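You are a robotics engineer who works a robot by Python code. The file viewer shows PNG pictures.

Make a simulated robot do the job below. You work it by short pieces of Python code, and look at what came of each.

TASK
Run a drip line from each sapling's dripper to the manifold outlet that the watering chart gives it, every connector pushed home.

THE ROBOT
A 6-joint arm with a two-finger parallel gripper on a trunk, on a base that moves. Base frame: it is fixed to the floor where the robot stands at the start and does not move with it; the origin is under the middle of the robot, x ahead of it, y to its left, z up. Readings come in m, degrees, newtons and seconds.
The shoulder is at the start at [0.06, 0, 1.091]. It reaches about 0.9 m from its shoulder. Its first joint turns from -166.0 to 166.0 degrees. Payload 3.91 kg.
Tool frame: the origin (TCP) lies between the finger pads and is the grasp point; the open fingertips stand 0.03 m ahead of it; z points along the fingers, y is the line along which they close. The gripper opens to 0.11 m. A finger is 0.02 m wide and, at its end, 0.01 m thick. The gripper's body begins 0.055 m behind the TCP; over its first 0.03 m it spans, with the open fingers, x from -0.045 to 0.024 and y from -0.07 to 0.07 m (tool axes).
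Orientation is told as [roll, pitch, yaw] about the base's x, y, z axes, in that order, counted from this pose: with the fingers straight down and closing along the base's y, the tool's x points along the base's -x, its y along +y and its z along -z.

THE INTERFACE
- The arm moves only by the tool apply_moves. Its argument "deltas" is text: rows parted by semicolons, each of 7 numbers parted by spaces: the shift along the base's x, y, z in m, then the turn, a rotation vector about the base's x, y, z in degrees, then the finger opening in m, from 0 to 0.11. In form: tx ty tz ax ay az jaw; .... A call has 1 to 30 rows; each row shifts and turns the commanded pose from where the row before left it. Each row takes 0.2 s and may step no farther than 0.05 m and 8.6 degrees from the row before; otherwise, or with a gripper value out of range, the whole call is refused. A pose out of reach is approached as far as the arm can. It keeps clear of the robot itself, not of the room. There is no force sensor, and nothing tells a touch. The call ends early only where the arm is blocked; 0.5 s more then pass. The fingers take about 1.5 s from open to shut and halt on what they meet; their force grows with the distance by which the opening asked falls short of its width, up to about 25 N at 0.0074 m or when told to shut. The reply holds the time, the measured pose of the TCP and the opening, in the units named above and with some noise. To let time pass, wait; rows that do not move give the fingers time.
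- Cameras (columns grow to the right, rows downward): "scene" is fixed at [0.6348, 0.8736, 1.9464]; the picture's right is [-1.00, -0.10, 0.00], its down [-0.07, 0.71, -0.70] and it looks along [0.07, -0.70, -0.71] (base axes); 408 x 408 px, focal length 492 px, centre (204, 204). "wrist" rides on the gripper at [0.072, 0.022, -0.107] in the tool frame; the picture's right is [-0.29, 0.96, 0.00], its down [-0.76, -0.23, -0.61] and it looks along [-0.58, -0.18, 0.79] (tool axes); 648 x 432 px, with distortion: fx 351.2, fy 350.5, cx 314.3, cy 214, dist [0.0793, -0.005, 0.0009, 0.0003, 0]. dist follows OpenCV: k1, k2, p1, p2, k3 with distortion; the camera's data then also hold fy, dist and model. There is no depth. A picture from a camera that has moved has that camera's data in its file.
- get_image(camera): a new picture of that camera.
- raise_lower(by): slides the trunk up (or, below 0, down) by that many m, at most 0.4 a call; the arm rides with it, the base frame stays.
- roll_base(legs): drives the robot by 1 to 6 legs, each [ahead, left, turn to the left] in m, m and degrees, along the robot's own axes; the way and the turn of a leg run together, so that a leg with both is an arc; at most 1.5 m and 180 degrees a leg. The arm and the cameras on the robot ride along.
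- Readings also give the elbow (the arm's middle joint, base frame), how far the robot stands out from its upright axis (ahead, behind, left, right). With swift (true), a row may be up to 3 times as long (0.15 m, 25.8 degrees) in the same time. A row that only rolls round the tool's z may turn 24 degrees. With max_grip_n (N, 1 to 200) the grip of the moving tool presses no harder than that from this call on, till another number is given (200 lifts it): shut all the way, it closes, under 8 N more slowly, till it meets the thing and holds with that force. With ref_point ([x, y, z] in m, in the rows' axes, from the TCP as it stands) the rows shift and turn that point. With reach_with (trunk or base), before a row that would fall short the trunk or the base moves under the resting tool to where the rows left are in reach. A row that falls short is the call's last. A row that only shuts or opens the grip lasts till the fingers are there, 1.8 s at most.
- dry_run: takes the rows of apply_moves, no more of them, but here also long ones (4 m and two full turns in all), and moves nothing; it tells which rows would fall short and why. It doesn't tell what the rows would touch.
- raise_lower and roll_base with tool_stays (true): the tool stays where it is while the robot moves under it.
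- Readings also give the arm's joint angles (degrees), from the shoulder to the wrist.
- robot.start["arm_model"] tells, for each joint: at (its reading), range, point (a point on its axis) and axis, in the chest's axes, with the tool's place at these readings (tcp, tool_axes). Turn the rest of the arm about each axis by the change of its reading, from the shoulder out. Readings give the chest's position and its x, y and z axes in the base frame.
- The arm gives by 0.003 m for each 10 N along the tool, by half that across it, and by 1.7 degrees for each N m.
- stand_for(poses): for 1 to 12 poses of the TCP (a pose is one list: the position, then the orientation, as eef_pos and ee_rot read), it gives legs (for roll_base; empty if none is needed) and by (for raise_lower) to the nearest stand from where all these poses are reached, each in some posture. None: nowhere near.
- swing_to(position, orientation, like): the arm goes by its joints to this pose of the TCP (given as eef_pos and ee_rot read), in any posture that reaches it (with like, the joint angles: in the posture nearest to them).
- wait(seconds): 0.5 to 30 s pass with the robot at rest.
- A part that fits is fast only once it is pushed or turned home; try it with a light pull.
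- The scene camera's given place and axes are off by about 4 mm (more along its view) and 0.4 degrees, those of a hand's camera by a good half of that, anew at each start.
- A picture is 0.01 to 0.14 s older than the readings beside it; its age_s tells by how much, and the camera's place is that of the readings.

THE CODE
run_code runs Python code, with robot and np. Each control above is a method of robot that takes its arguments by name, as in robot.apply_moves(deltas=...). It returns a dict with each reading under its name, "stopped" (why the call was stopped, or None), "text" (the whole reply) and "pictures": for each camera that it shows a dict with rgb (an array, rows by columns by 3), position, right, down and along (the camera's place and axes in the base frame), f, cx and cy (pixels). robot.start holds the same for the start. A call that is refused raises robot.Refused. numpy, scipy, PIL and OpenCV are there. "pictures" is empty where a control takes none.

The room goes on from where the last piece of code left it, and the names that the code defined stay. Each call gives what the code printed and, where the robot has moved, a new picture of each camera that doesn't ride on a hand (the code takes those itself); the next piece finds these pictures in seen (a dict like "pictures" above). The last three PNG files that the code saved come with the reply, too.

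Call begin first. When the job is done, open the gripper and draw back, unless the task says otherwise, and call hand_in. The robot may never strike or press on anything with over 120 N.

Request:
begin()

```text
The code runs in /workdir/runs/start0.
time_s: 0.0
eef_pos: [0.3301, -0.3044, 1.1443]
ee_rot: [0.0, 0.0, 0.0]
width: 0.11
joint angles: [48.4, 18.0, 0.0, 83.8, 0.0, 78.2, -48.4]
elbow: [0.1182, -0.0648, 1.4476]
trunk travel left (down, up): [-0.531, 0.059]
robot x, y, heading: [-0.0003, -0.0012, 0.0]
stands out: [0.384, 0.296, 0.296, 0.374]
chest position: [-0.0002, 0.0002, 1.0904]
chest axes: [[1.0, 0.0, -0.0002], [0.0, 1.0, 0.0002], [0.0002, -0.0002, 1.0]]
at 0 s; pictures: scene
```

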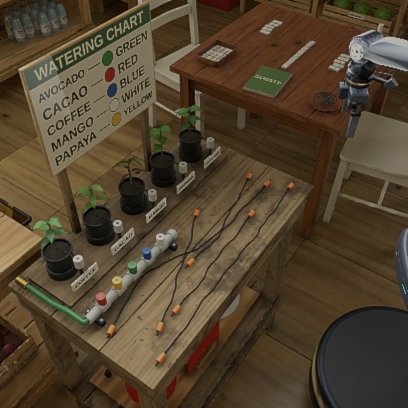

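```python
import pprint
from PIL import Image
s=robot.start
for k,v in s.items():
    if k=='pictures':
        for c,p in v.items(): print(c,{a:b for a,b in p.items() if a!='rgb'})
    else: print(k,v)
r=robot.get_image(camera='scene')
print(r.keys(), r['text'])
im=r['pictures']['scene']['rgb']
Image.fromarray(im).resize((1224,1224),Image.LANCZOS).save('scene.png')
r=robot.get_image(camera='wrist')
print({a:b for a,b in r['pictures']['wrist'].items() if a!='rgb'})
Image.fromarray(r['pictures']['wrist']['rgb']).save('w.png')
```

```text
stopped None
text time_s: 0.0
eef_pos: [0.3301, -0.3044, 1.1443]
ee_rot: [0.0, 0.0, 0.0]
width: 0.11
joint angles: [48.4, 18.0, 0.0, 83.8, 0.0, 78.2, -48.4]
elbow: [0.1182, -0.0648, 1.4476]
trunk travel left (down, up): [-0.531, 0.059]
robot x, y, heading: [-0.0003, -0.0012, 0.0]
stands out: [0.384, 0.296, 0.296, 0.374]
chest position: [-0.0002, 0.0002, 1.0904]
chest axes: [[1.0, 0.0, -0.0002], [0.0, 1.0, 0.0002], [0.0002, -0.0002, 1.0]]
time_s 0.0
eef_pos [0.3301, -0.3044, 1.1443]
ee_rot [0.0, 0.0, 0.0]
width 0.11
joint angles [48.4, 18.0, 0.0, 83.8, 0.0, 78.2, -48.4]
elbow [0.1182, -0.0648, 1.4476]
trunk travel left (down, up) [-0.531, 0.059]
robot x, y, heading [-0.0003, -0.0012, 0.0]
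stands out [0.384, 0.296, 0.296, 0.374]
chest position [-0.0002, 0.0002, 1.0904]
chest axes [[1.0, 0.0, -0.0002], [0.0, 1.0, 0.0002], [0.0002, -0.0002, 1.0]]
scene {'position': array([0.6348, 0.8736, 1.9464]), 'right': array([-0.9954, -0.0956,  0.    ]), 'down': array([-0.0681,  0.7092, -0.7017]), 'along': array([ 0.0671, -0.6985, -0.7124]), 'f': 491.7, 'cx': 204.0, 'cy': 204.0, 'age_s': 0.027}
wrist {'position': array([ 0.2581, -0.2828,  1.2517]), 'right': array([2.902e-01, 9.570e-01, 5.000e-04]), 'down': array([ 0.7602, -0.2307,  0.6073]), 'along': array([ 0.5813, -0.1758, -0.7945]), 'f': 351.2, 'cx': 314.3, 'cy': 214.0, 'fy': 350.5, 'dist': array([ 0.0793, -0.005 ,  0.0009,  0.0003,  0.    ]), 'model': 'radial', 'age_s': 0.047}
arm_model {'at': [48.45, 17.97, 0.0, 83.83, -0.01, 78.21, -48.43], 'range': [[-164.0, 164.0], [-84.0, 118.0], [0.0, 0.0], [2.0, 152.0], [-164.0, 164.0], [-115.0, 115.0], [-172.0, 172.0]], 'point': [[0.0598, 0.0001, -0.1655], [0.0597, 0.0002, 0.0002], [0.082, -0.025, 0.1041], [0.1152, -0.0625, 0.3557], [0.181, -0.1366, 0.3044], [0.3293, -0.304, 0.2577], [0.3293, -0.304, 0.1877]], 'axis': [[0.0002, -0.0002, -1.0], [0.7483, 0.6633, 0.0001], [0.0, 0.0, 0.0], [0.7483, 0.6633, 0.0001], [0.6494, -0.7326, -0.2042], [0.7483, 0.6633, 0.0], [0.0001, -0.0001, -1.0]], 'slides': [False, False, False, False, False, False, False], 'tcp': [0.3293, -0.304, 0.0527], 'tool_axes': [[-1.0, 0.0003, -0.0001], [0.0003, 1.0, -0.0001], [0.0001, -0.0001, -1.0]]}
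dict_keys(['stopped', 'text', 'taken', 'pictures']) taken
{'position': array([ 0.2581, -0.2828,  1.2517]), 'right': array([2.902e-01, 9.570e-01, 5.000e-04]), 'down': array([ 0.7602, -0.2307,  0.6073]), 'along': array([ 0.5813, -0.1758, -0.7945]), 'f': 351.2, 'cx': 314.3, 'cy': 214.0, 'fy': 350.5, 'dist': array([ 0.0793, -0.005 ,  0.0009,  0.0003,  0.    ]), 'model': 'radial', 'age_s': 0.047}
at 0 s; pictures: scene.png, w.png
```

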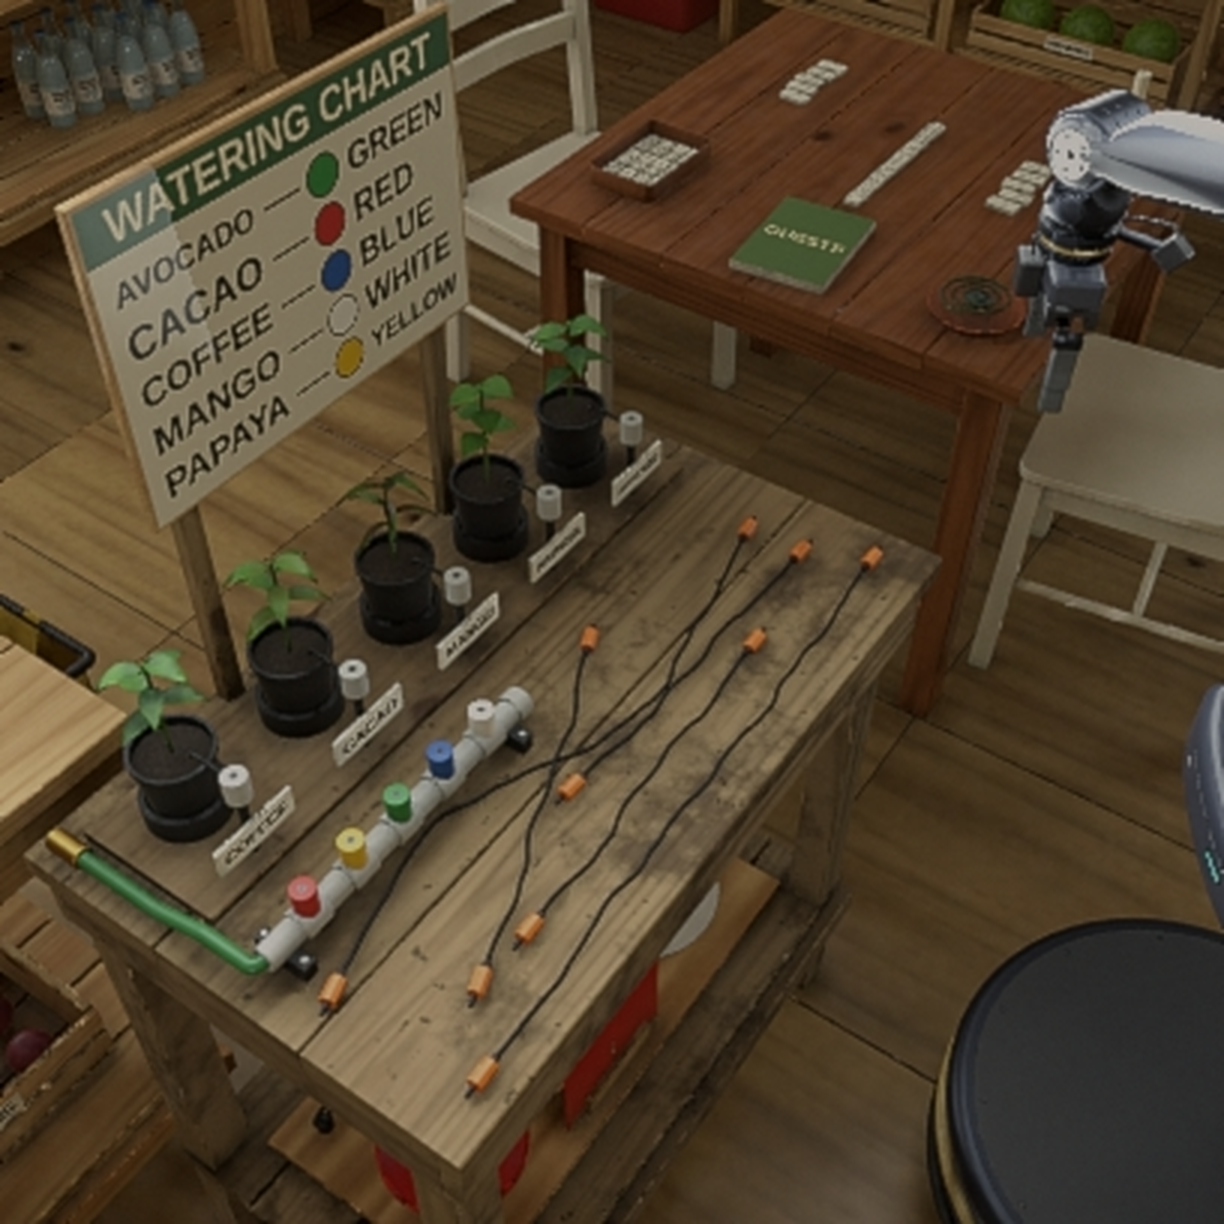

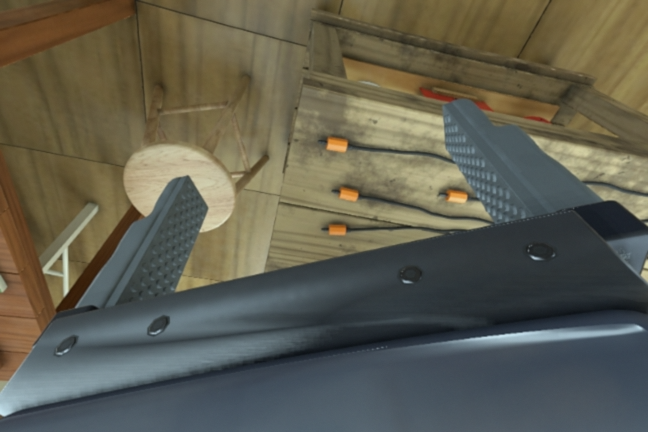

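```python
import cv2
from scipy.spatial.transform import Rotation as Rot
def ray(p,u,v):
    if 'dist' in p:
        K=np.array([[p['f'],0,p['cx']],[0,p['fy'],p['cy']],[0,0,1]])
        x,y=cv2.undistortPoints(np.array([[[u,v]]],float),K,np.array(p['dist'],float))[0,0]
    else:
        x,y=(u-p['cx'])/p['f'],(v-p['cy'])/p['f']
    d=np.array(p['along'])+x*np.array(p['right'])+y*np.array(p['down'])
    return np.array(p['position']),d/np.linalg.norm(d)
def proj(p,X):
    X=np.atleast_2d(X)-np.array(p['position'])
    c=np.stack([X@p['right'],X@p['down'],X@p['along']],1)
    if 'dist' in p:
        K=np.array([[p['f'],0,p['cx']],[0,p['fy'],p['cy']],[0,0,1]])
        return cv2.projectPoints(c,np.zeros(3),np.zeros(3),K,np.array(p['dist'],float))[0][:,0]
    return np.stack([p['cx']+p['f']*c[:,0]/c[:,2],p['cy']+p['f']*c[:,1]/c[:,2]],1)
def onz(p,u,v,z):
    o,d=ray(p,u,v); return o+d*(z-o[2])/d[2]
def tri(obs):
    A=np.zeros((3,3));b=np.zeros(3);rs=[ray(*o) for o in obs]
    for o,d in rs:
        M=np.eye(3)-np.outer(d,d);A+=M;b+=M@o
    X=np.linalg.solve(A,b)
    return X,[round(float(np.linalg.norm(np.cross(X-o,d))),4) for o,d in rs]
np.set_printoptions(precision=4,suppress=True)
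S0=robot.start['pictures']['scene'];W0=robot.start['pictures']['wrist']
for w,s_ in [((337,145),(872,558)),((349,194),(800,551)),((337,230),(748,529)),((456,197),(755,641))]:
    print(tri([(W0,*w),(S0,s_[0]/3-.33,s_[1]/3-.33)]))
```

```text
(array([ 0.4632, -0.3155,  0.8431]), [0.0036, 0.0036])
(array([ 0.5414, -0.3186,  0.8429]), [0.0039, 0.0039])
(array([ 0.6002, -0.351 ,  0.842 ]), [0.0027, 0.0027])
(array([ 0.5872, -0.1771,  0.8453]), [0.0029, 0.0029])
at 0 s; pictures: none, as the robot has not moved
```

```python
def sp(u,v,z): return onz(S0,u/3-.33,v/3-.33,z)
for n,(u,v,z) in dict(c1=(935,558,.835),c2=(458,1165,.835),c3=(25,855,.835),c4=(690,445,.835),
 A1=(872,558,.843),A2=(484,1075,.843),B1=(755,641,.843),B2=(529,928,.843),C1=(800,551,.843),C2=(333,992,.843),D1=(748,529,.843),D2=(571,787,.843),E1=(590,638,.843),E2=(480,982,.843),
 red=(302,888,.90),yel=(350,840,.9),grn=(397,793,.9),blu=(440,751,.9),wh=(481,708,.9),d1=(234,775,.92),d2=(353,668,.92),d3=(456,576,.92),d4=(548,493,.92),d5=(630,418,.92),
 p1=(185,810,.84),p5=(572,465,.84),post1=(228,695,.835),post2=(445,510,.835)).items():
    print(n,sp(u,v,z))
```

```text
c1 [ 0.3957 -0.3343  0.835 ]
c2 [0.8015 0.3914 0.835 ]
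c3 [1.2428 0.1429 0.835 ]
c4 [ 0.675  -0.5045  0.835 ]
A1 [ 0.4657 -0.319   0.843 ]
A2 [0.792  0.3196 0.843 ]
B1 [ 0.5892 -0.1819  0.843 ]
B2 [0.7746 0.1805 0.843 ]
C1 [ 0.5439 -0.3227  0.843 ]
C2 [0.9296 0.2579 0.843 ]
D1 [ 0.6018 -0.3532  0.843 ]
D2 [0.7561 0.0242 0.843 ]
E1 [ 0.7589 -0.1699  0.843 ]
E2 [0.8085 0.2368 0.843 ]
red [0.9627 0.1959 0.9   ]
yel [0.9334 0.1436 0.9   ]
grn [0.903  0.0895 0.9   ]
blu [0.8735 0.0385 0.9   ]
wh [ 0.8444 -0.0163  0.9   ]
d1 [1.0448 0.0987 0.92  ]
d2 [ 0.9683 -0.0369  0.92  ]
d3 [ 0.8929 -0.1695  0.92  ]
d4 [ 0.8173 -0.3042  0.92  ]
d5 [ 0.7418 -0.4405  0.92  ]
p1 [1.1108 0.083  0.84  ]
p5 [ 0.8099 -0.4482  0.84  ]
post1 [ 1.1127 -0.0643  0.835 ]
post2 [ 0.9451 -0.3613  0.835 ]
at 0 s; pictures: none, as the robot has not moved
```

```python
r=robot.roll_base(legs=[[0,0,-29.3],[0.125,0.31,0]])
print(r['text'])
```

```text
time_s: 3.9
eef_pos: [0.3969, -0.2173, 1.1437]
ee_rot: [0.0, 0.0, -29.4]
width: 0.11
joint angles: [48.5, 18.0, 0.0, 83.8, 0.0, 78.2, -48.4]
elbow: [0.3285, 0.0959, 1.4514]
trunk travel left (down, up): [-0.531, 0.059]
robot x, y, heading: [0.2589, 0.2062, -29.7]
stands out: [0.384, 0.296, 0.296, 0.374]
chest position: [0.2592, 0.208, 1.092]
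chest axes: [[0.8702, -0.4926, -0.0003], [0.4926, 0.8702, 0.0001], [0.0002, -0.0002, 1.0]]
at 4 s; pictures: scene
```

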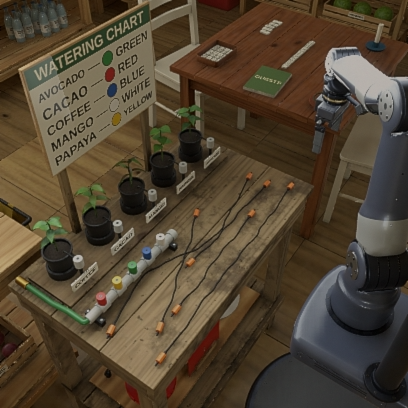

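```python
BA=-29.3
RB=Rot.from_euler('z',BA,degrees=True).as_matrix()   # bench->base
R0=np.diag([-1.,1,-1])
def b2w(p): return RB@np.array(p,float)
def w2b(p): return RB.T@np.array(p,float)
st={}
def upd(r):
    st['p']=w2b(r['eef_pos']); st['R']=RB.T@Rot.from_euler('xyz',r['ee_rot'],degrees=True).as_matrix()@R0
    st['w']=r['width']; st['q']=r['joint angles']; st['t']=r['time_s']; st['r']=r
    return r
def camb(p):
    q=dict(p)
    for k in ['position','right','down','along']: q[k]=w2b(p[k])
    return q
def snap(cam='wrist',name=None,scale=2):
    p=camb(robot.get_image(camera=cam)['pictures'][cam])
    p['tp']=st['p'].copy();p['tR']=st['R'].copy()
    if name:
        im=Image.fromarray(p['rgb']); im.resize((im.width*scale,im.height*scale),Image.LANCZOS).save(name+'.png')
        PICS[name]=p
    return p
PICS={}
for i in range(5):
    r=upd(robot.wait(seconds=0.5)); print(r['eef_pos'],r['ee_rot'],r['width'], snap()['position'])
S=camb(S0)
print(st['p'],st['R'])
```

```text
[0.3969, -0.2174, 1.1437] [0.0, 0.0, -29.4] 0.11 [0.3821 0.0243 1.2499]
[0.3968, -0.2174, 1.1437] [0.0, 0.0, -29.4] 0.11 [0.382  0.0242 1.2499]
[0.3968, -0.2174, 1.1437] [0.0, 0.0, -29.4] 0.11 [0.382  0.0242 1.2499]
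[0.3968, -0.2174, 1.1437] [0.0, 0.0, -29.4] 0.11 [0.382  0.0242 1.2499]
[0.3968, -0.2174, 1.1437] [0.0, 0.0, -29.4] 0.11 [0.382  0.0242 1.2499]
[0.4524 0.0046 1.1437] [[-1.      0.0017  0.    ]
 [ 0.0017  1.      0.    ]
 [ 0.      0.     -1.    ]]
at 6 s; pictures: scene
```

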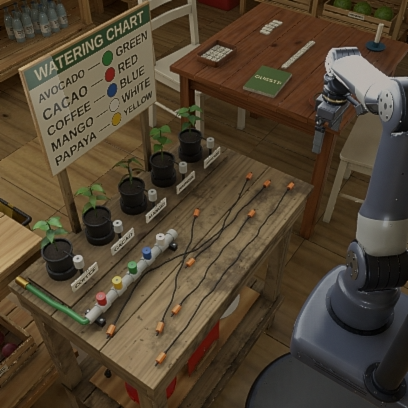

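```python
def Rt(az,tilt,cam='under'):
    h=np.array([np.cos(np.radians(az)),np.sin(np.radians(az)),0]);Z=np.array([0,0,1.]);t=np.radians(tilt)
    z=np.sin(t)*h-np.cos(t)*Z; x=-(np.cos(t)*h+np.sin(t)*Z)
    if cam=='top': x=-x
    return np.stack([x,np.cross(z,x),z],1)
st['jaw']=0.11
def rows_for(wps,step=0.04,astep=7.5,p0=None,R0_=None,ref=None):
    p=st['p'] if p0 is None else p0; R=st['R'] if R0_ is None else R0_
    rows=[]
    ref=np.zeros(3) if ref is None else np.array(ref)
    for (p1,R1) in wps:
        p1=np.array(p1,float)
        rv=Rot.from_matrix(R1@R.T).as_rotvec()
        a0=p+R@ref; a1=p1+R1@ref
        n=max(1,int(np.ceil(max((np.linalg.norm(a1-a0)+np.linalg.norm(rv)*np.linalg.norm(ref))/step,np.degrees(np.linalg.norm(rv))/astep))))
        pp=p
        for i in range(1,n+1):
            Ri=Rot.from_rotvec(rv*i/n).as_matrix()@R
            pi=a0+(a1-a0)*i/n-Ri@ref
            rows.append(list(b2w(pi-pp))+list(np.degrees(b2w(rv/n)))); pp=pi
        p,R=p1,R1
    return rows
def fmt(rows,jaw): return '; '.join(' '.join('%.5f'%x for x in list(r)+[jaw]) for r in rows)
def err(p,R): return np.array(p)-st['p'], np.degrees(Rot.from_matrix(R@st['R'].T).as_rotvec())
def go(p=None,R=None,step=0.04,astep=7.5,via=(),ref=None,quiet=False,**kw):
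    p=st['p'].copy() if p is None else np.array(p,float); R=st['R'].copy() if R is None else R
    rows=rows_for(list(via)+[(p,R)],step,astep,ref=ref)
    for i in range(0,len(rows),30):
        r=upd(robot.apply_moves(deltas=fmt(rows[i:i+30],st['jaw']),**kw))
        if r['stopped']:
            print('STOPPED',r['stopped']); break
    e=err(p,R)
    if not quiet or r['stopped']: print('at',st['p'],'err',e[0],e[1].round(1),'w',st['w'],'q',st['q'])
    return not r['stopped']
def dry(wps,**kw):
    rows=rows_for(wps,step=0.2,astep=30,**kw)
    return robot.dry_run(deltas=fmt(rows,st['jaw']))['text']
def jaw(w,**kw):
    st['jaw']=w
    r=upd(robot.apply_moves(deltas=fmt([[0]*6],w),**kw)); print('jaw',st['w'],r['stopped'])
go([0.58,0.08,1.10],Rt(0,-10))
snap(name='s1')
go([0.58,0.30,1.10],Rt(0,-10))
snap(name='s2')
go([0.58,0.55,1.10],Rt(0,-10))
snap(name='s3');
```

```text
at [0.5812 0.078  1.1009] err [-0.0012  0.002  -0.0009] [0.1 0.1 0.3] w 0.11 q [28.0, 32.3, 0.0, 71.9, -4.6, 84.4, -27.2]
at [0.5788 0.3001 1.0999] err [ 0.0012 -0.0001  0.0001] [-0.2 -0.1  0.1] w 0.11 q [1.0, 23.9, 0.0, 84.6, -0.1, 81.6, -1.0]
at [0.5811 0.5499 1.0994] err [-0.0011  0.0001  0.0006] [ 0.  -0.1 -0.3] w 0.11 q [-29.4, 33.5, 0.0, 70.4, 4.9, 85.0, 28.1]
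at 13 s; pictures: scene, s1.png, s2.png, s3.png
```

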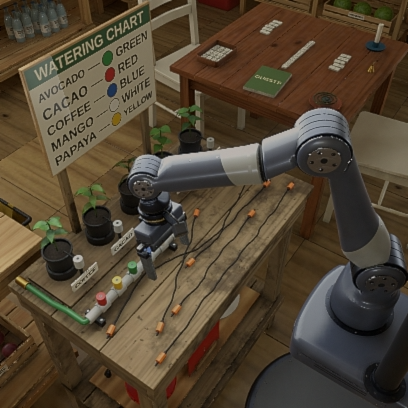

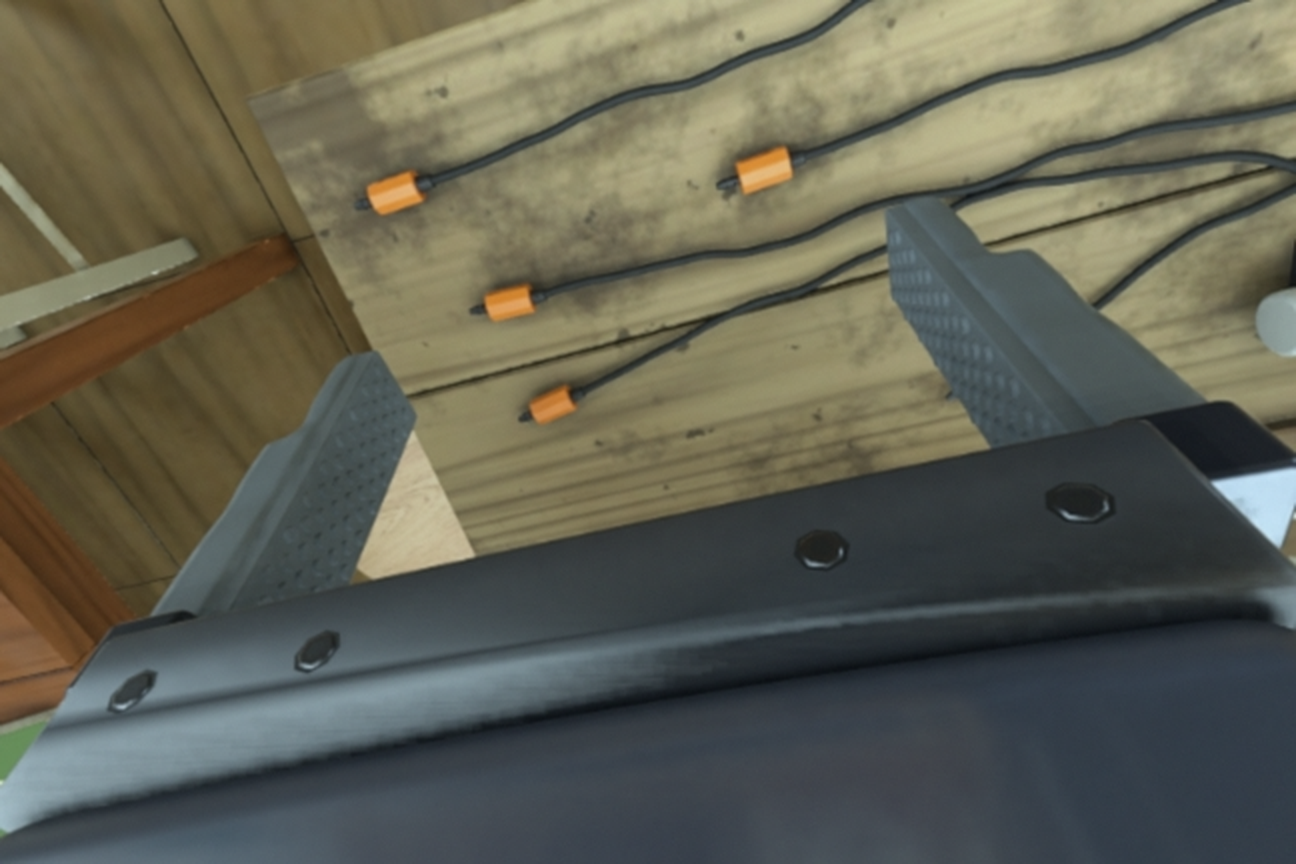

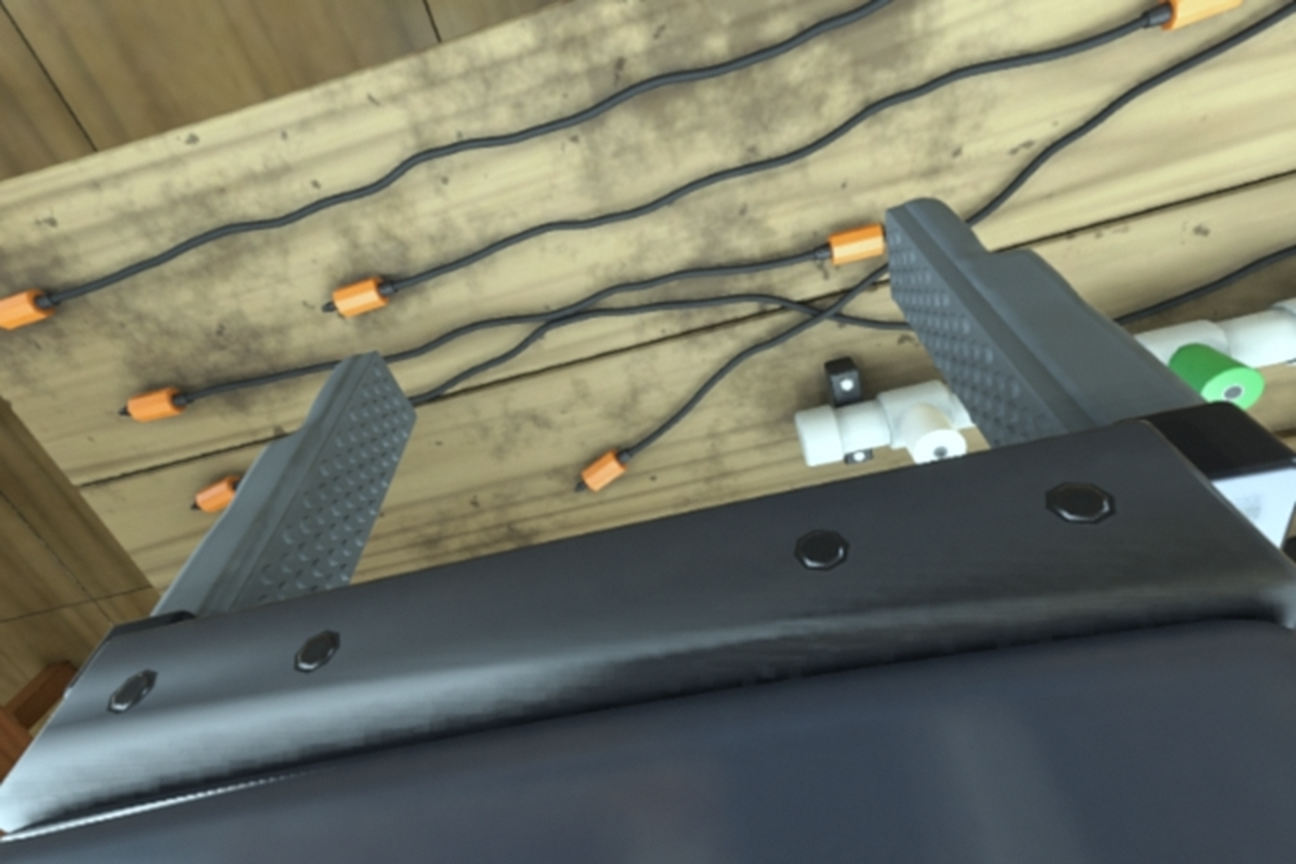

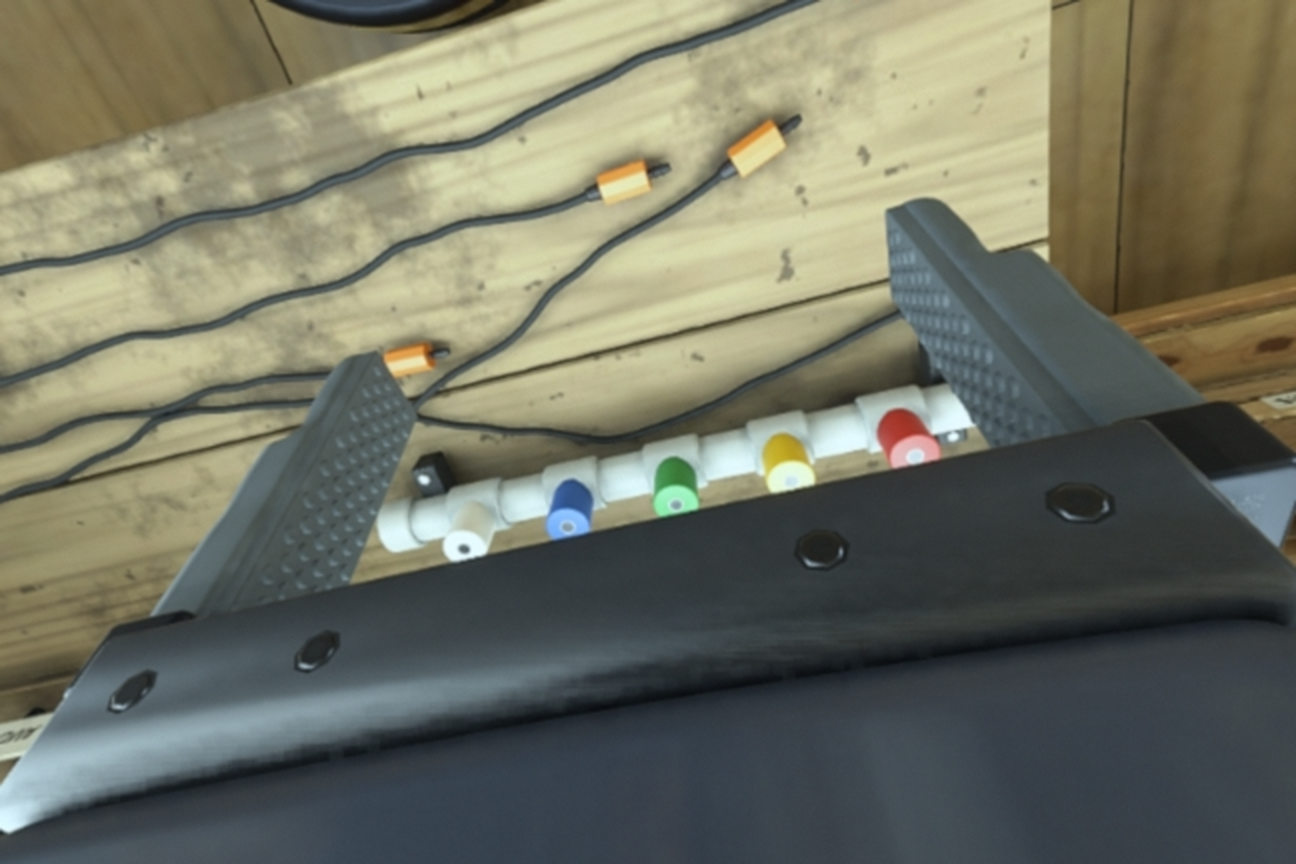

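```python
go([0.68,0.53,1.06],Rt(0,20))
snap(name='s4')
go([0.68,0.28,1.06],Rt(0,20))
snap(name='s5')
go([0.68,0.05,1.06],Rt(0,20))
snap(name='s6');
```

```text
at [0.6808 0.5292 1.0593] err [-0.0008  0.0008  0.0007] [ 0.2  0.  -0.2] w 0.11 q [-27.6, 34.2, 0.0, 78.3, -12.0, 50.3, 33.5]
at [0.6793 0.2801 1.0621] err [ 0.0007 -0.0001 -0.0021] [0.  0.  0.3] w 0.11 q [3.5, 26.6, 0.0, 89.7, 1.6, 43.7, -4.5]
at [0.6813 0.0491 1.0596] err [-0.0013  0.0009  0.0004] [-0.2  0.   0.2] w 0.11 q [31.2, 36.9, 0.0, 74.0, 13.1, 52.6, -37.6]
at 18 s; pictures: scene, s4.png, s5.png, s6.png
```

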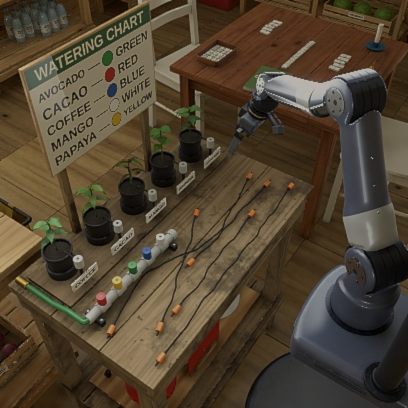

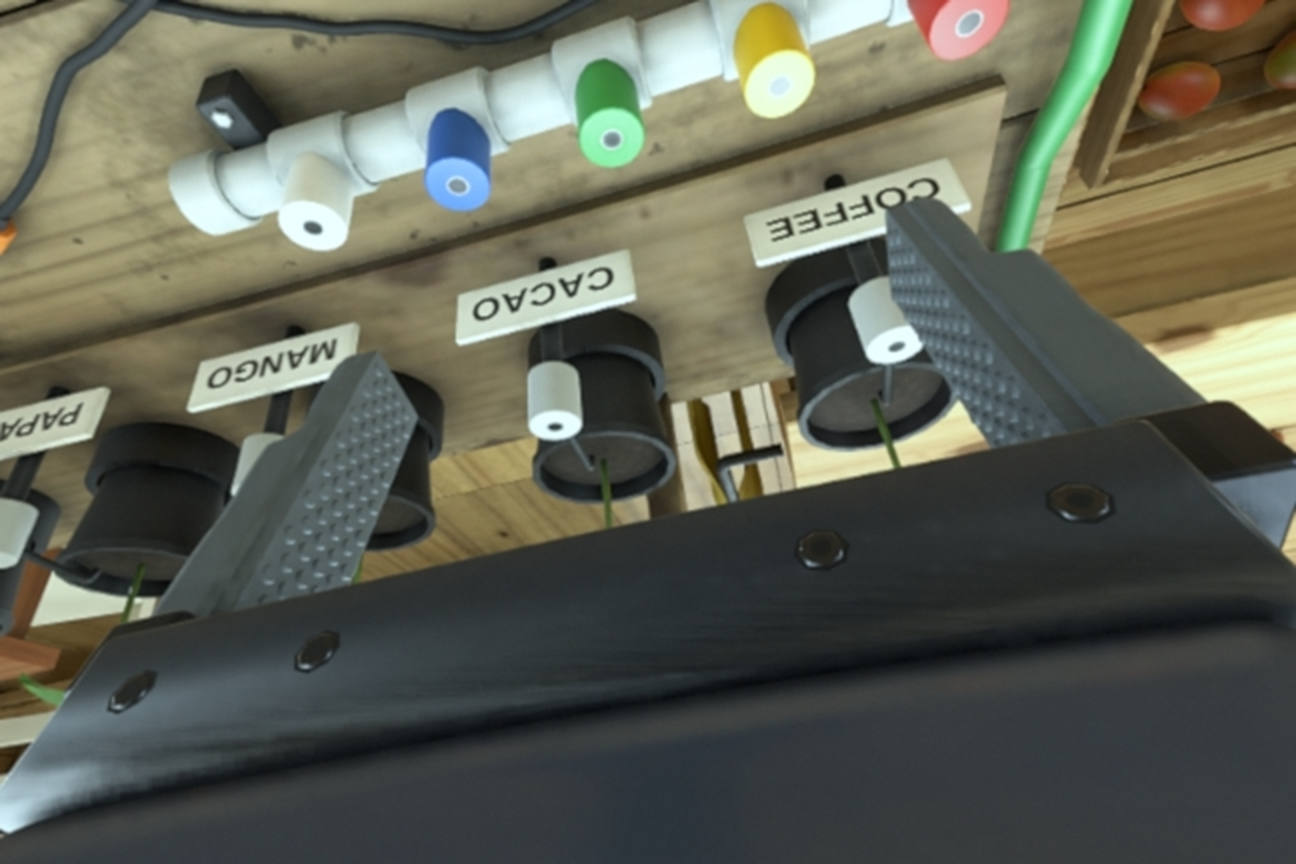

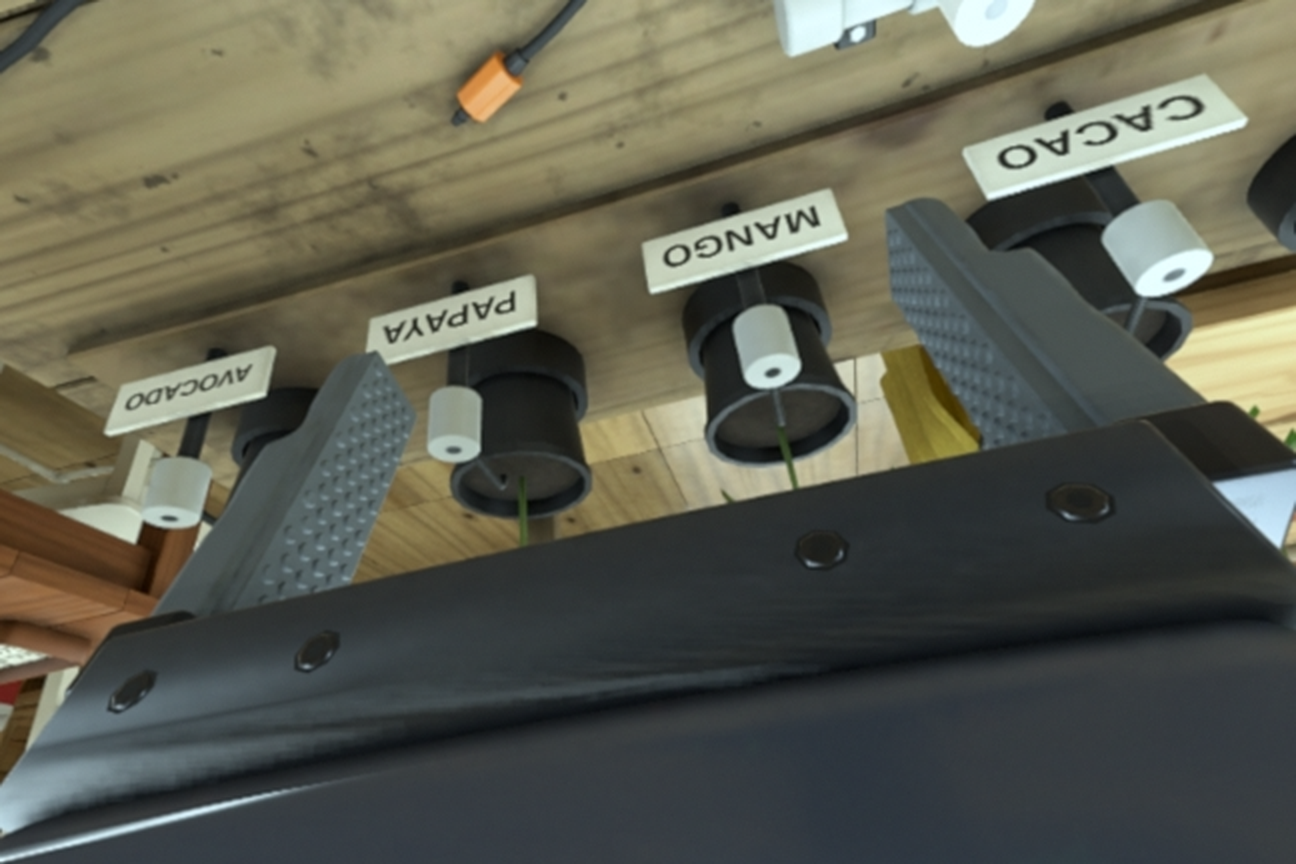

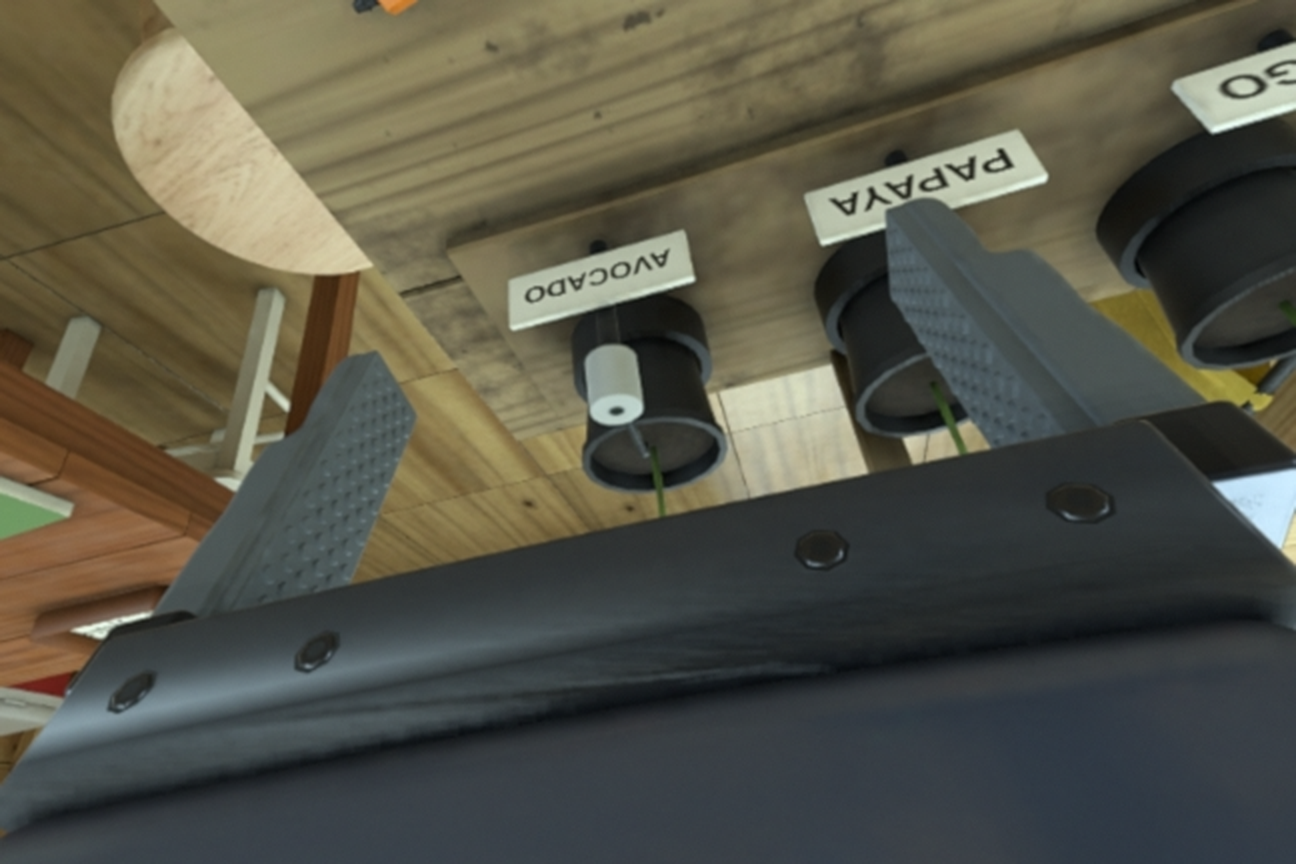

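```python
def o2(n,u,v): return (PICS[n],u/2-.25,v/2-.25)
OB=dict(
 red=[('s3',915,457),('s4',969,23)],yel=[('s3',791,481),('s4',780,87)],grn=[('s3',676,505),('s4',611,139),('s2',1234,391)],
 blu=[('s3',567,527),('s4',457,185)],wht=[('s3',464,549),('s4',313,228),('s2',940,452),('s5',995,9)],
 cacao=[('s4',555,426),('s5',1174,274)],avocado=[('s5',169,519),('s6',616,410)])
SK={}
for k,v in OB.items():
    X,e=tri([o2(*a) for a in v]);SK[k]=X;print(k,X,e)
zd=SK['cacao'][2]
for k,a in dict(coffee=('s4',897,346),mango=('s5',772,372),papaya=('s5',453,450)).items():
    SK[k]=onz(*o2(*a),zd);print(k,SK[k])
for k,v in dict(A1=[('s1',394,193),('s2',18,310)],B1=[('s1',764,170),('s2',359,297)],C1=[('s1',509,302),('s2',154,404)],D2=[('s2',856,244),('s3',408,360)],E1=[('s2',603,470),('s5',490,87)]).items():
    print(k,tri([o2(*a) for a in v]))
print(tri([o2('s1',248,98),o2('s1',248,98)]) if 0 else '')
```

```text
red [0.7176 0.6362 0.9302] [0.0001, 0.0001]
yel [0.7093 0.5799 0.942 ] [0.0003, 0.0003]
grn [0.7308 0.5224 0.9083] [0.0016, 0.0018, 0.0007]
blu [0.7681 0.4409 0.8514] [0.0015, 0.0015]
wht [0.7302 0.402  0.9088] [0.0016, 0.0017, 0.001, 0.0011]
cacao [0.8295 0.463  0.9563] [0.0001, 0.0001]
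avocado [0.8267 0.0124 0.9564] [0.0002, 0.0002]
coffee [0.8315 0.6142 0.9563]
mango [0.8281 0.3126 0.9563]
papaya [0.8273 0.1625 0.9563]
A1 (array([ 0.549 , -0.0479,  0.8548]), [0.0006, 0.0006])
B1 (array([0.59  , 0.1301, 0.8538]), [0.0008, 0.0008])
C1 (array([ 0.6167, -0.0135,  0.8544]), [0.0007, 0.0007])
D2 (array([0.6352, 0.3885, 0.8495]), [0.0001, 0.0001])
E1 (array([0.7935, 0.1943, 0.7344]), [0.0021, 0.0021])
at 18 s; pictures: none, as the robot has not moved
```

```python
go([0.62,0.30,1.08],Rt(0,0))
r=upd(robot.raise_lower(by=-0.2,tool_stays=True)); print(r['text'])
for nm,w in dict(pickL=[([0.59,0.55,0.95],Rt(90,45,'top')),([0.59,0.6,0.865],Rt(90,45,'top'))],
  pickR=[([0.59,0.1,0.95],Rt(-90,45,'top')),([0.55,-0.03,0.865],Rt(-90,45,'top'))],
  ins=[([0.71,0.4,1.0],Rt(0,45)),([0.71,0.4,0.94],Rt(0,45)),([0.71,0.64,0.94],Rt(0,45)),([0.81,0.62,0.99],Rt(0,45)),([0.81,0.0,0.99],Rt(0,45))]).items():
    print(nm,dry(w))
```

```text
at [0.6183 0.3017 1.0791] err [ 0.0017 -0.0017  0.0009] [ 0.4  0.2 -0.3] w 0.11 q [0.6, 25.5, 0.0, 85.6, -0.4, 68.7, -0.9]
time_s: 23.6
eef_pos: [0.6875, -0.0406, 1.0788]
ee_rot: [-0.2, 0.1, -29.0]
width: 0.11
joint angles: [0.7, 20.4, 0.0, 57.5, -0.2, 102.1, -1.2]
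elbow: [0.3964, 0.132, 1.2445]
trunk travel left (down, up): [-0.331, 0.259]
robot x, y, heading: [0.2589, 0.2061, -29.7]
stands out: [0.539, 0.296, 0.296, 0.296]
chest position: [0.2599, 0.2074, 0.8931]
chest axes: [[0.8702, -0.4926, -0.0006], [0.4926, 0.8702, -0.0004], [0.0007, 0.0001, 1.0]]
pickL every row is in reach
pickR every row is in reach
ins every row is in reach
at 24 s; pictures: scene
```

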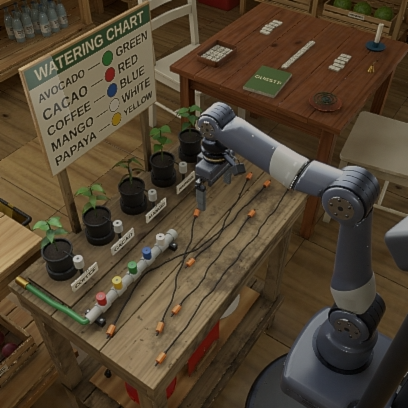

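```python
def settle(): upd(robot.wait(seconds=0.5))
p=snap()
# nominal camera in tool frame
CP=st['R'].T@(p['position']-st['p']); CR=st['R'].T@np.stack([p['right'],p['down'],p['along']],1)
print(CP,CR)
dv=CR@np.array([(325-314.3)/351,(130-214)/351,1]);dv/=np.linalg.norm(dv)
def lookpos(T,R,d): return np.array(T)-R@(CP+dv*d)
CAL=[]
def calshot(T,R,d):
    P=lookpos(T,R,d)
    tip=P+R@np.array([0,0,0.03])
    assert tip[2]>0.97,(P,tip)
    ok=go(P,R,quiet=True); e0=st['p'].copy(); settle()
    p=snap();CAL.append(p);print(len(CAL)-1,P,st['p']-P,st['p']-e0,st['q'])
    return ok
T=[0.68,0.42,0.85]
for R,d in [(Rt(0,-10),.30),(Rt(0,15),.36),(Rt(-40,10),.34),(Rt(-80,0),.32),(Rt(90,30,'top'),.28),(Rt(90,45,'top'),.28),(Rt(60,40,'top'),.28),(Rt(0,-20),.28),(Rt(50,5),.33),(Rt(90,0),.33),(Rt(-90,35,'top'),.28),(Rt(-60,45,'top'),.28)]:
    if not calshot(T,R,d): break
def sheet(ps,name,cols=3,sc=0.75):
    ims=[cv2.resize(p['rgb'][:300],None,fx=sc,fy=sc,interpolation=cv2.INTER_AREA) for p in ps]
    while len(ims)%cols: ims.append(ims[0]*0)
    Image.fromarray(np.vstack([np.hstack(ims[i:i+cols]) for i in range(0,len(ims),cols)])).save(name+'.png')
sheet(CAL,'cal')
```

```text
[ 0.0729  0.0217 -0.1066] [[-0.2904 -0.7588 -0.5831]
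 [ 0.957  -0.2303 -0.177 ]
 [-0.     -0.6092  0.793 ]]
0 [0.663  0.4253 1.0227] [-0.0016  0.0001  0.001 ] [-0.0003  0.0002  0.0004] [-13.1, 35.5, 0.0, 46.1, 2.3, 107.8, 13.6]
1 [0.5543 0.4307 1.046 ] [ 0.001   0.0013 -0.0007] [0.0004 0.0005 0.0008] [-21.3, 5.1, 0.0, 82.1, -5.3, 78.8, 21.2]
2 [0.6113 0.4892 1.0397] [0.0013 0.0001 0.0003] [ 0.0001  0.     -0.0001] [-27.0, 22.2, 0.0, 62.3, -9.2, 91.4, 66.2]
3 [0.6775 0.4751 1.0354] [-0.0004 -0.0004 -0.0006] [0. 0. 0.] [-18.7, 34.7, 0.0, 44.8, 0.0, 100.5, 98.6]
4 [0.6835 0.3791 0.9983] [-0.0012 -0.      0.0008] [-0.0001 -0.      0.    ] [3.5, 31.1, 0.0, 61.0, 30.1, 89.7, 85.8]
Traceback (most recent call last):
  File "code10", line 19, in <module>
    if not calshot(T,R,d): break
           ~~~~~~~^^^^^^^
  File "code10", line 13, in calshot
    assert tip[2]>0.97,(P,tip)
           ^^^^^^^^^^^
AssertionError: (array([0.6835, 0.3421, 0.9827]), array([0.6835, 0.3633, 0.9615]))
at 35 s; pictures: scene
```

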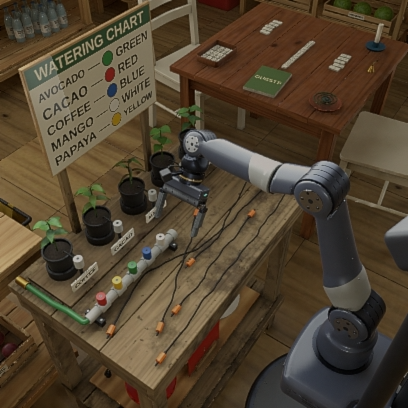

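```python
for R,d in [(Rt(90,45,'top'),.31),(Rt(60,40,'top'),.31),(Rt(0,-20),.29),(Rt(50,5),.33),(Rt(90,0),.33),(Rt(-90,35,'top'),.30),(Rt(-60,45,'top'),.31)]:
    if not calshot(T,R,d): break
def sheet(ps,name,cols=3,sc=0.75):
    ims=[cv2.resize(p['rgb'][:300],None,fx=sc,fy=sc,interpolation=cv2.INTER_AREA) for p in ps]
    while len(ims)%cols: ims.append(ims[0]*0)
    Image.fromarray(np.vstack([np.hstack(ims[i:i+cols]) for i in range(0,len(ims),cols)])).save(name+'.png')
sheet(CAL,'cal')
```

```text
5 [0.6862 0.3312 1.0105] [ 0.0008 -0.0015 -0.0005] [ 0.      0.     -0.0002] [13.5, 34.7, 0.0, 59.2, 43.7, 96.9, 77.3]
6 [0.6481 0.3524 1.0176] [-0.0016  0.0017 -0.0003] [ 0.0002 -0.0001  0.0002] [10.0, 16.2, 0.0, 81.8, 40.3, 71.2, 100.1]
7 [0.6939 0.4244 1.0131] [-0.0129 -0.0198 -0.0005] [ 0.     -0.0001 -0.0001] [-4.2, 42.7, 0.0, 38.8, 19.4, 115.0, 40.3]
8 [0.6254 0.3674 1.0386] [0.     0.0013 0.0016] [0.0001 0.     0.0002] [-6.3, 19.5, 0.0, 65.5, 3.5, 91.4, -43.9]
9 [0.672  0.3613 1.0445] [-0.0003 -0.0011 -0.0004] [ 0.      0.     -0.0001] [-6.4, 29.5, 0.0, 51.0, -0.2, 99.4, -84.1]
10 [0.6747 0.4776 1.0137] [ 0.0006  0.001  -0.0001] [0.     0.     0.0001] [-30.5, 43.6, 0.0, 40.2, -32.2, 111.9, -67.6]
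11 [0.6303 0.4938 1.0105] [ 0.0012 -0.0002 -0.0003] [ 0.0002 -0.0002 -0.0001] [-39.9, 29.8, 0.0, 66.5, -44.2, 92.6, -78.8]
at 52 s; pictures: scene, cal.png
```

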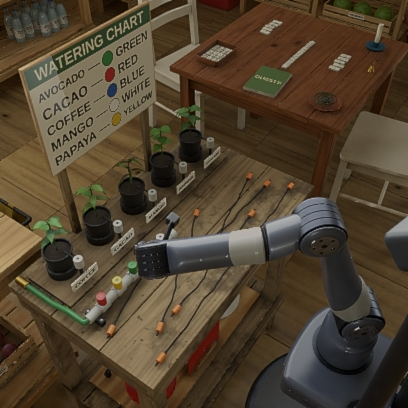

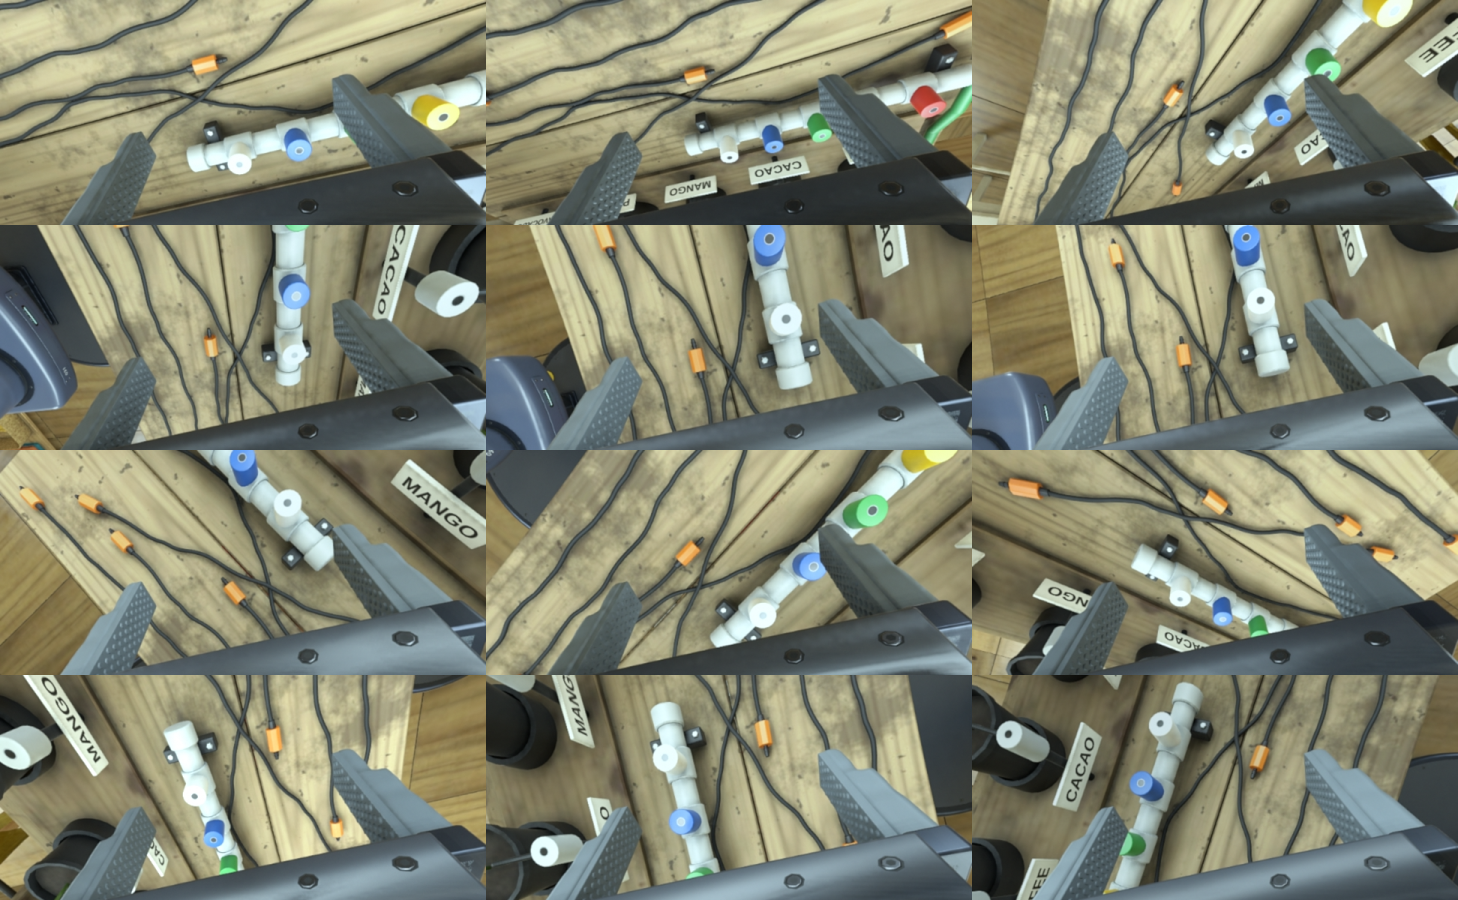

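```python
from scipy.optimize import least_squares
KK=np.array([[351.2,0,314.3],[0,350.5,214.],[0,0,1]]);DD=np.array([0.0793,-0.005,0.0009,0.0003,0])
# per-picture nominal camera in tool frame (check constancy)
for p in CAL[:12:3]: print(p['tR'].T@(p['position']-p['tp']), np.degrees(Rot.from_matrix(p['tR'].T@np.stack([p['right'],p['down'],p['along']],1)@CR.T).as_rotvec()))
MASK=np.full((432,648),255,np.uint8)
cv2.fillPoly(MASK,[np.array([[0,330],[70,295],[120,215],[165,168],[195,168],[215,205],[190,282],[480,215],[435,150],[435,92],[485,92],[525,118],[610,192],[648,192],[648,432],[0,432]])],0)
def rect(p,z,n0=0.5,n1=0.82,u0=0.15,u1=0.72,res=0.0005,mask=MASK):
    ns=np.arange(n0,n1,res);us=np.arange(u0,u1,res)
    U,N=np.meshgrid(us[::-1],ns[::-1])
    X=np.stack([N.ravel(),U.ravel(),np.full(N.size,z)],1)
    c=(X-p['position'])@np.stack([p['right'],p['down'],p['along']],1)
    x=c[:,0]/c[:,2];y=c[:,1]/c[:,2];r2=x*x+y*y;k=1+DD[0]*r2+DD[1]*r2*r2
    uu=(x*k+2*DD[2]*x*y+DD[3]*(r2+2*x*x))*351.2+314.3; vv=(y*k+DD[2]*(r2+2*y*y)+2*DD[3]*x*y)*350.5+214
    bad=(c[:,2]<0.02)|(r2>2); uu[bad]=-10
    mx=uu.reshape(N.shape).astype('f4');my=vv.reshape(N.shape).astype('f4')
    return cv2.remap(p['rgb'],mx,my,cv2.INTER_CUBIC),cv2.remap(mask,mx,my,cv2.INTER_NEAREST),mx,my,N,U
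RS=[rect(p,0.84) for p in CAL]
ims=[cv2.resize(r[0]*(r[1][...,None]>0).astype('u1'),None,fx=.45,fy=.45,interpolation=cv2.INTER_AREA) for r in RS]
Image.fromarray(np.vstack([np.hstack(ims[i:i+3]) for i in range(0,12,3)])).save('rect.png')
```

```text
[ 0.0711  0.0207 -0.1062] [-0.0292  0.2016  0.0592]
[ 0.0702  0.0214 -0.1059] [-0.0637  0.1455 -0.0104]
[ 0.0726  0.0233 -0.1067] [-0.2396  0.0977  0.0773]
[ 0.0705  0.0216 -0.1058] [ 0.0678  0.0238 -0.0049]
at 52 s; pictures: rect.png
```

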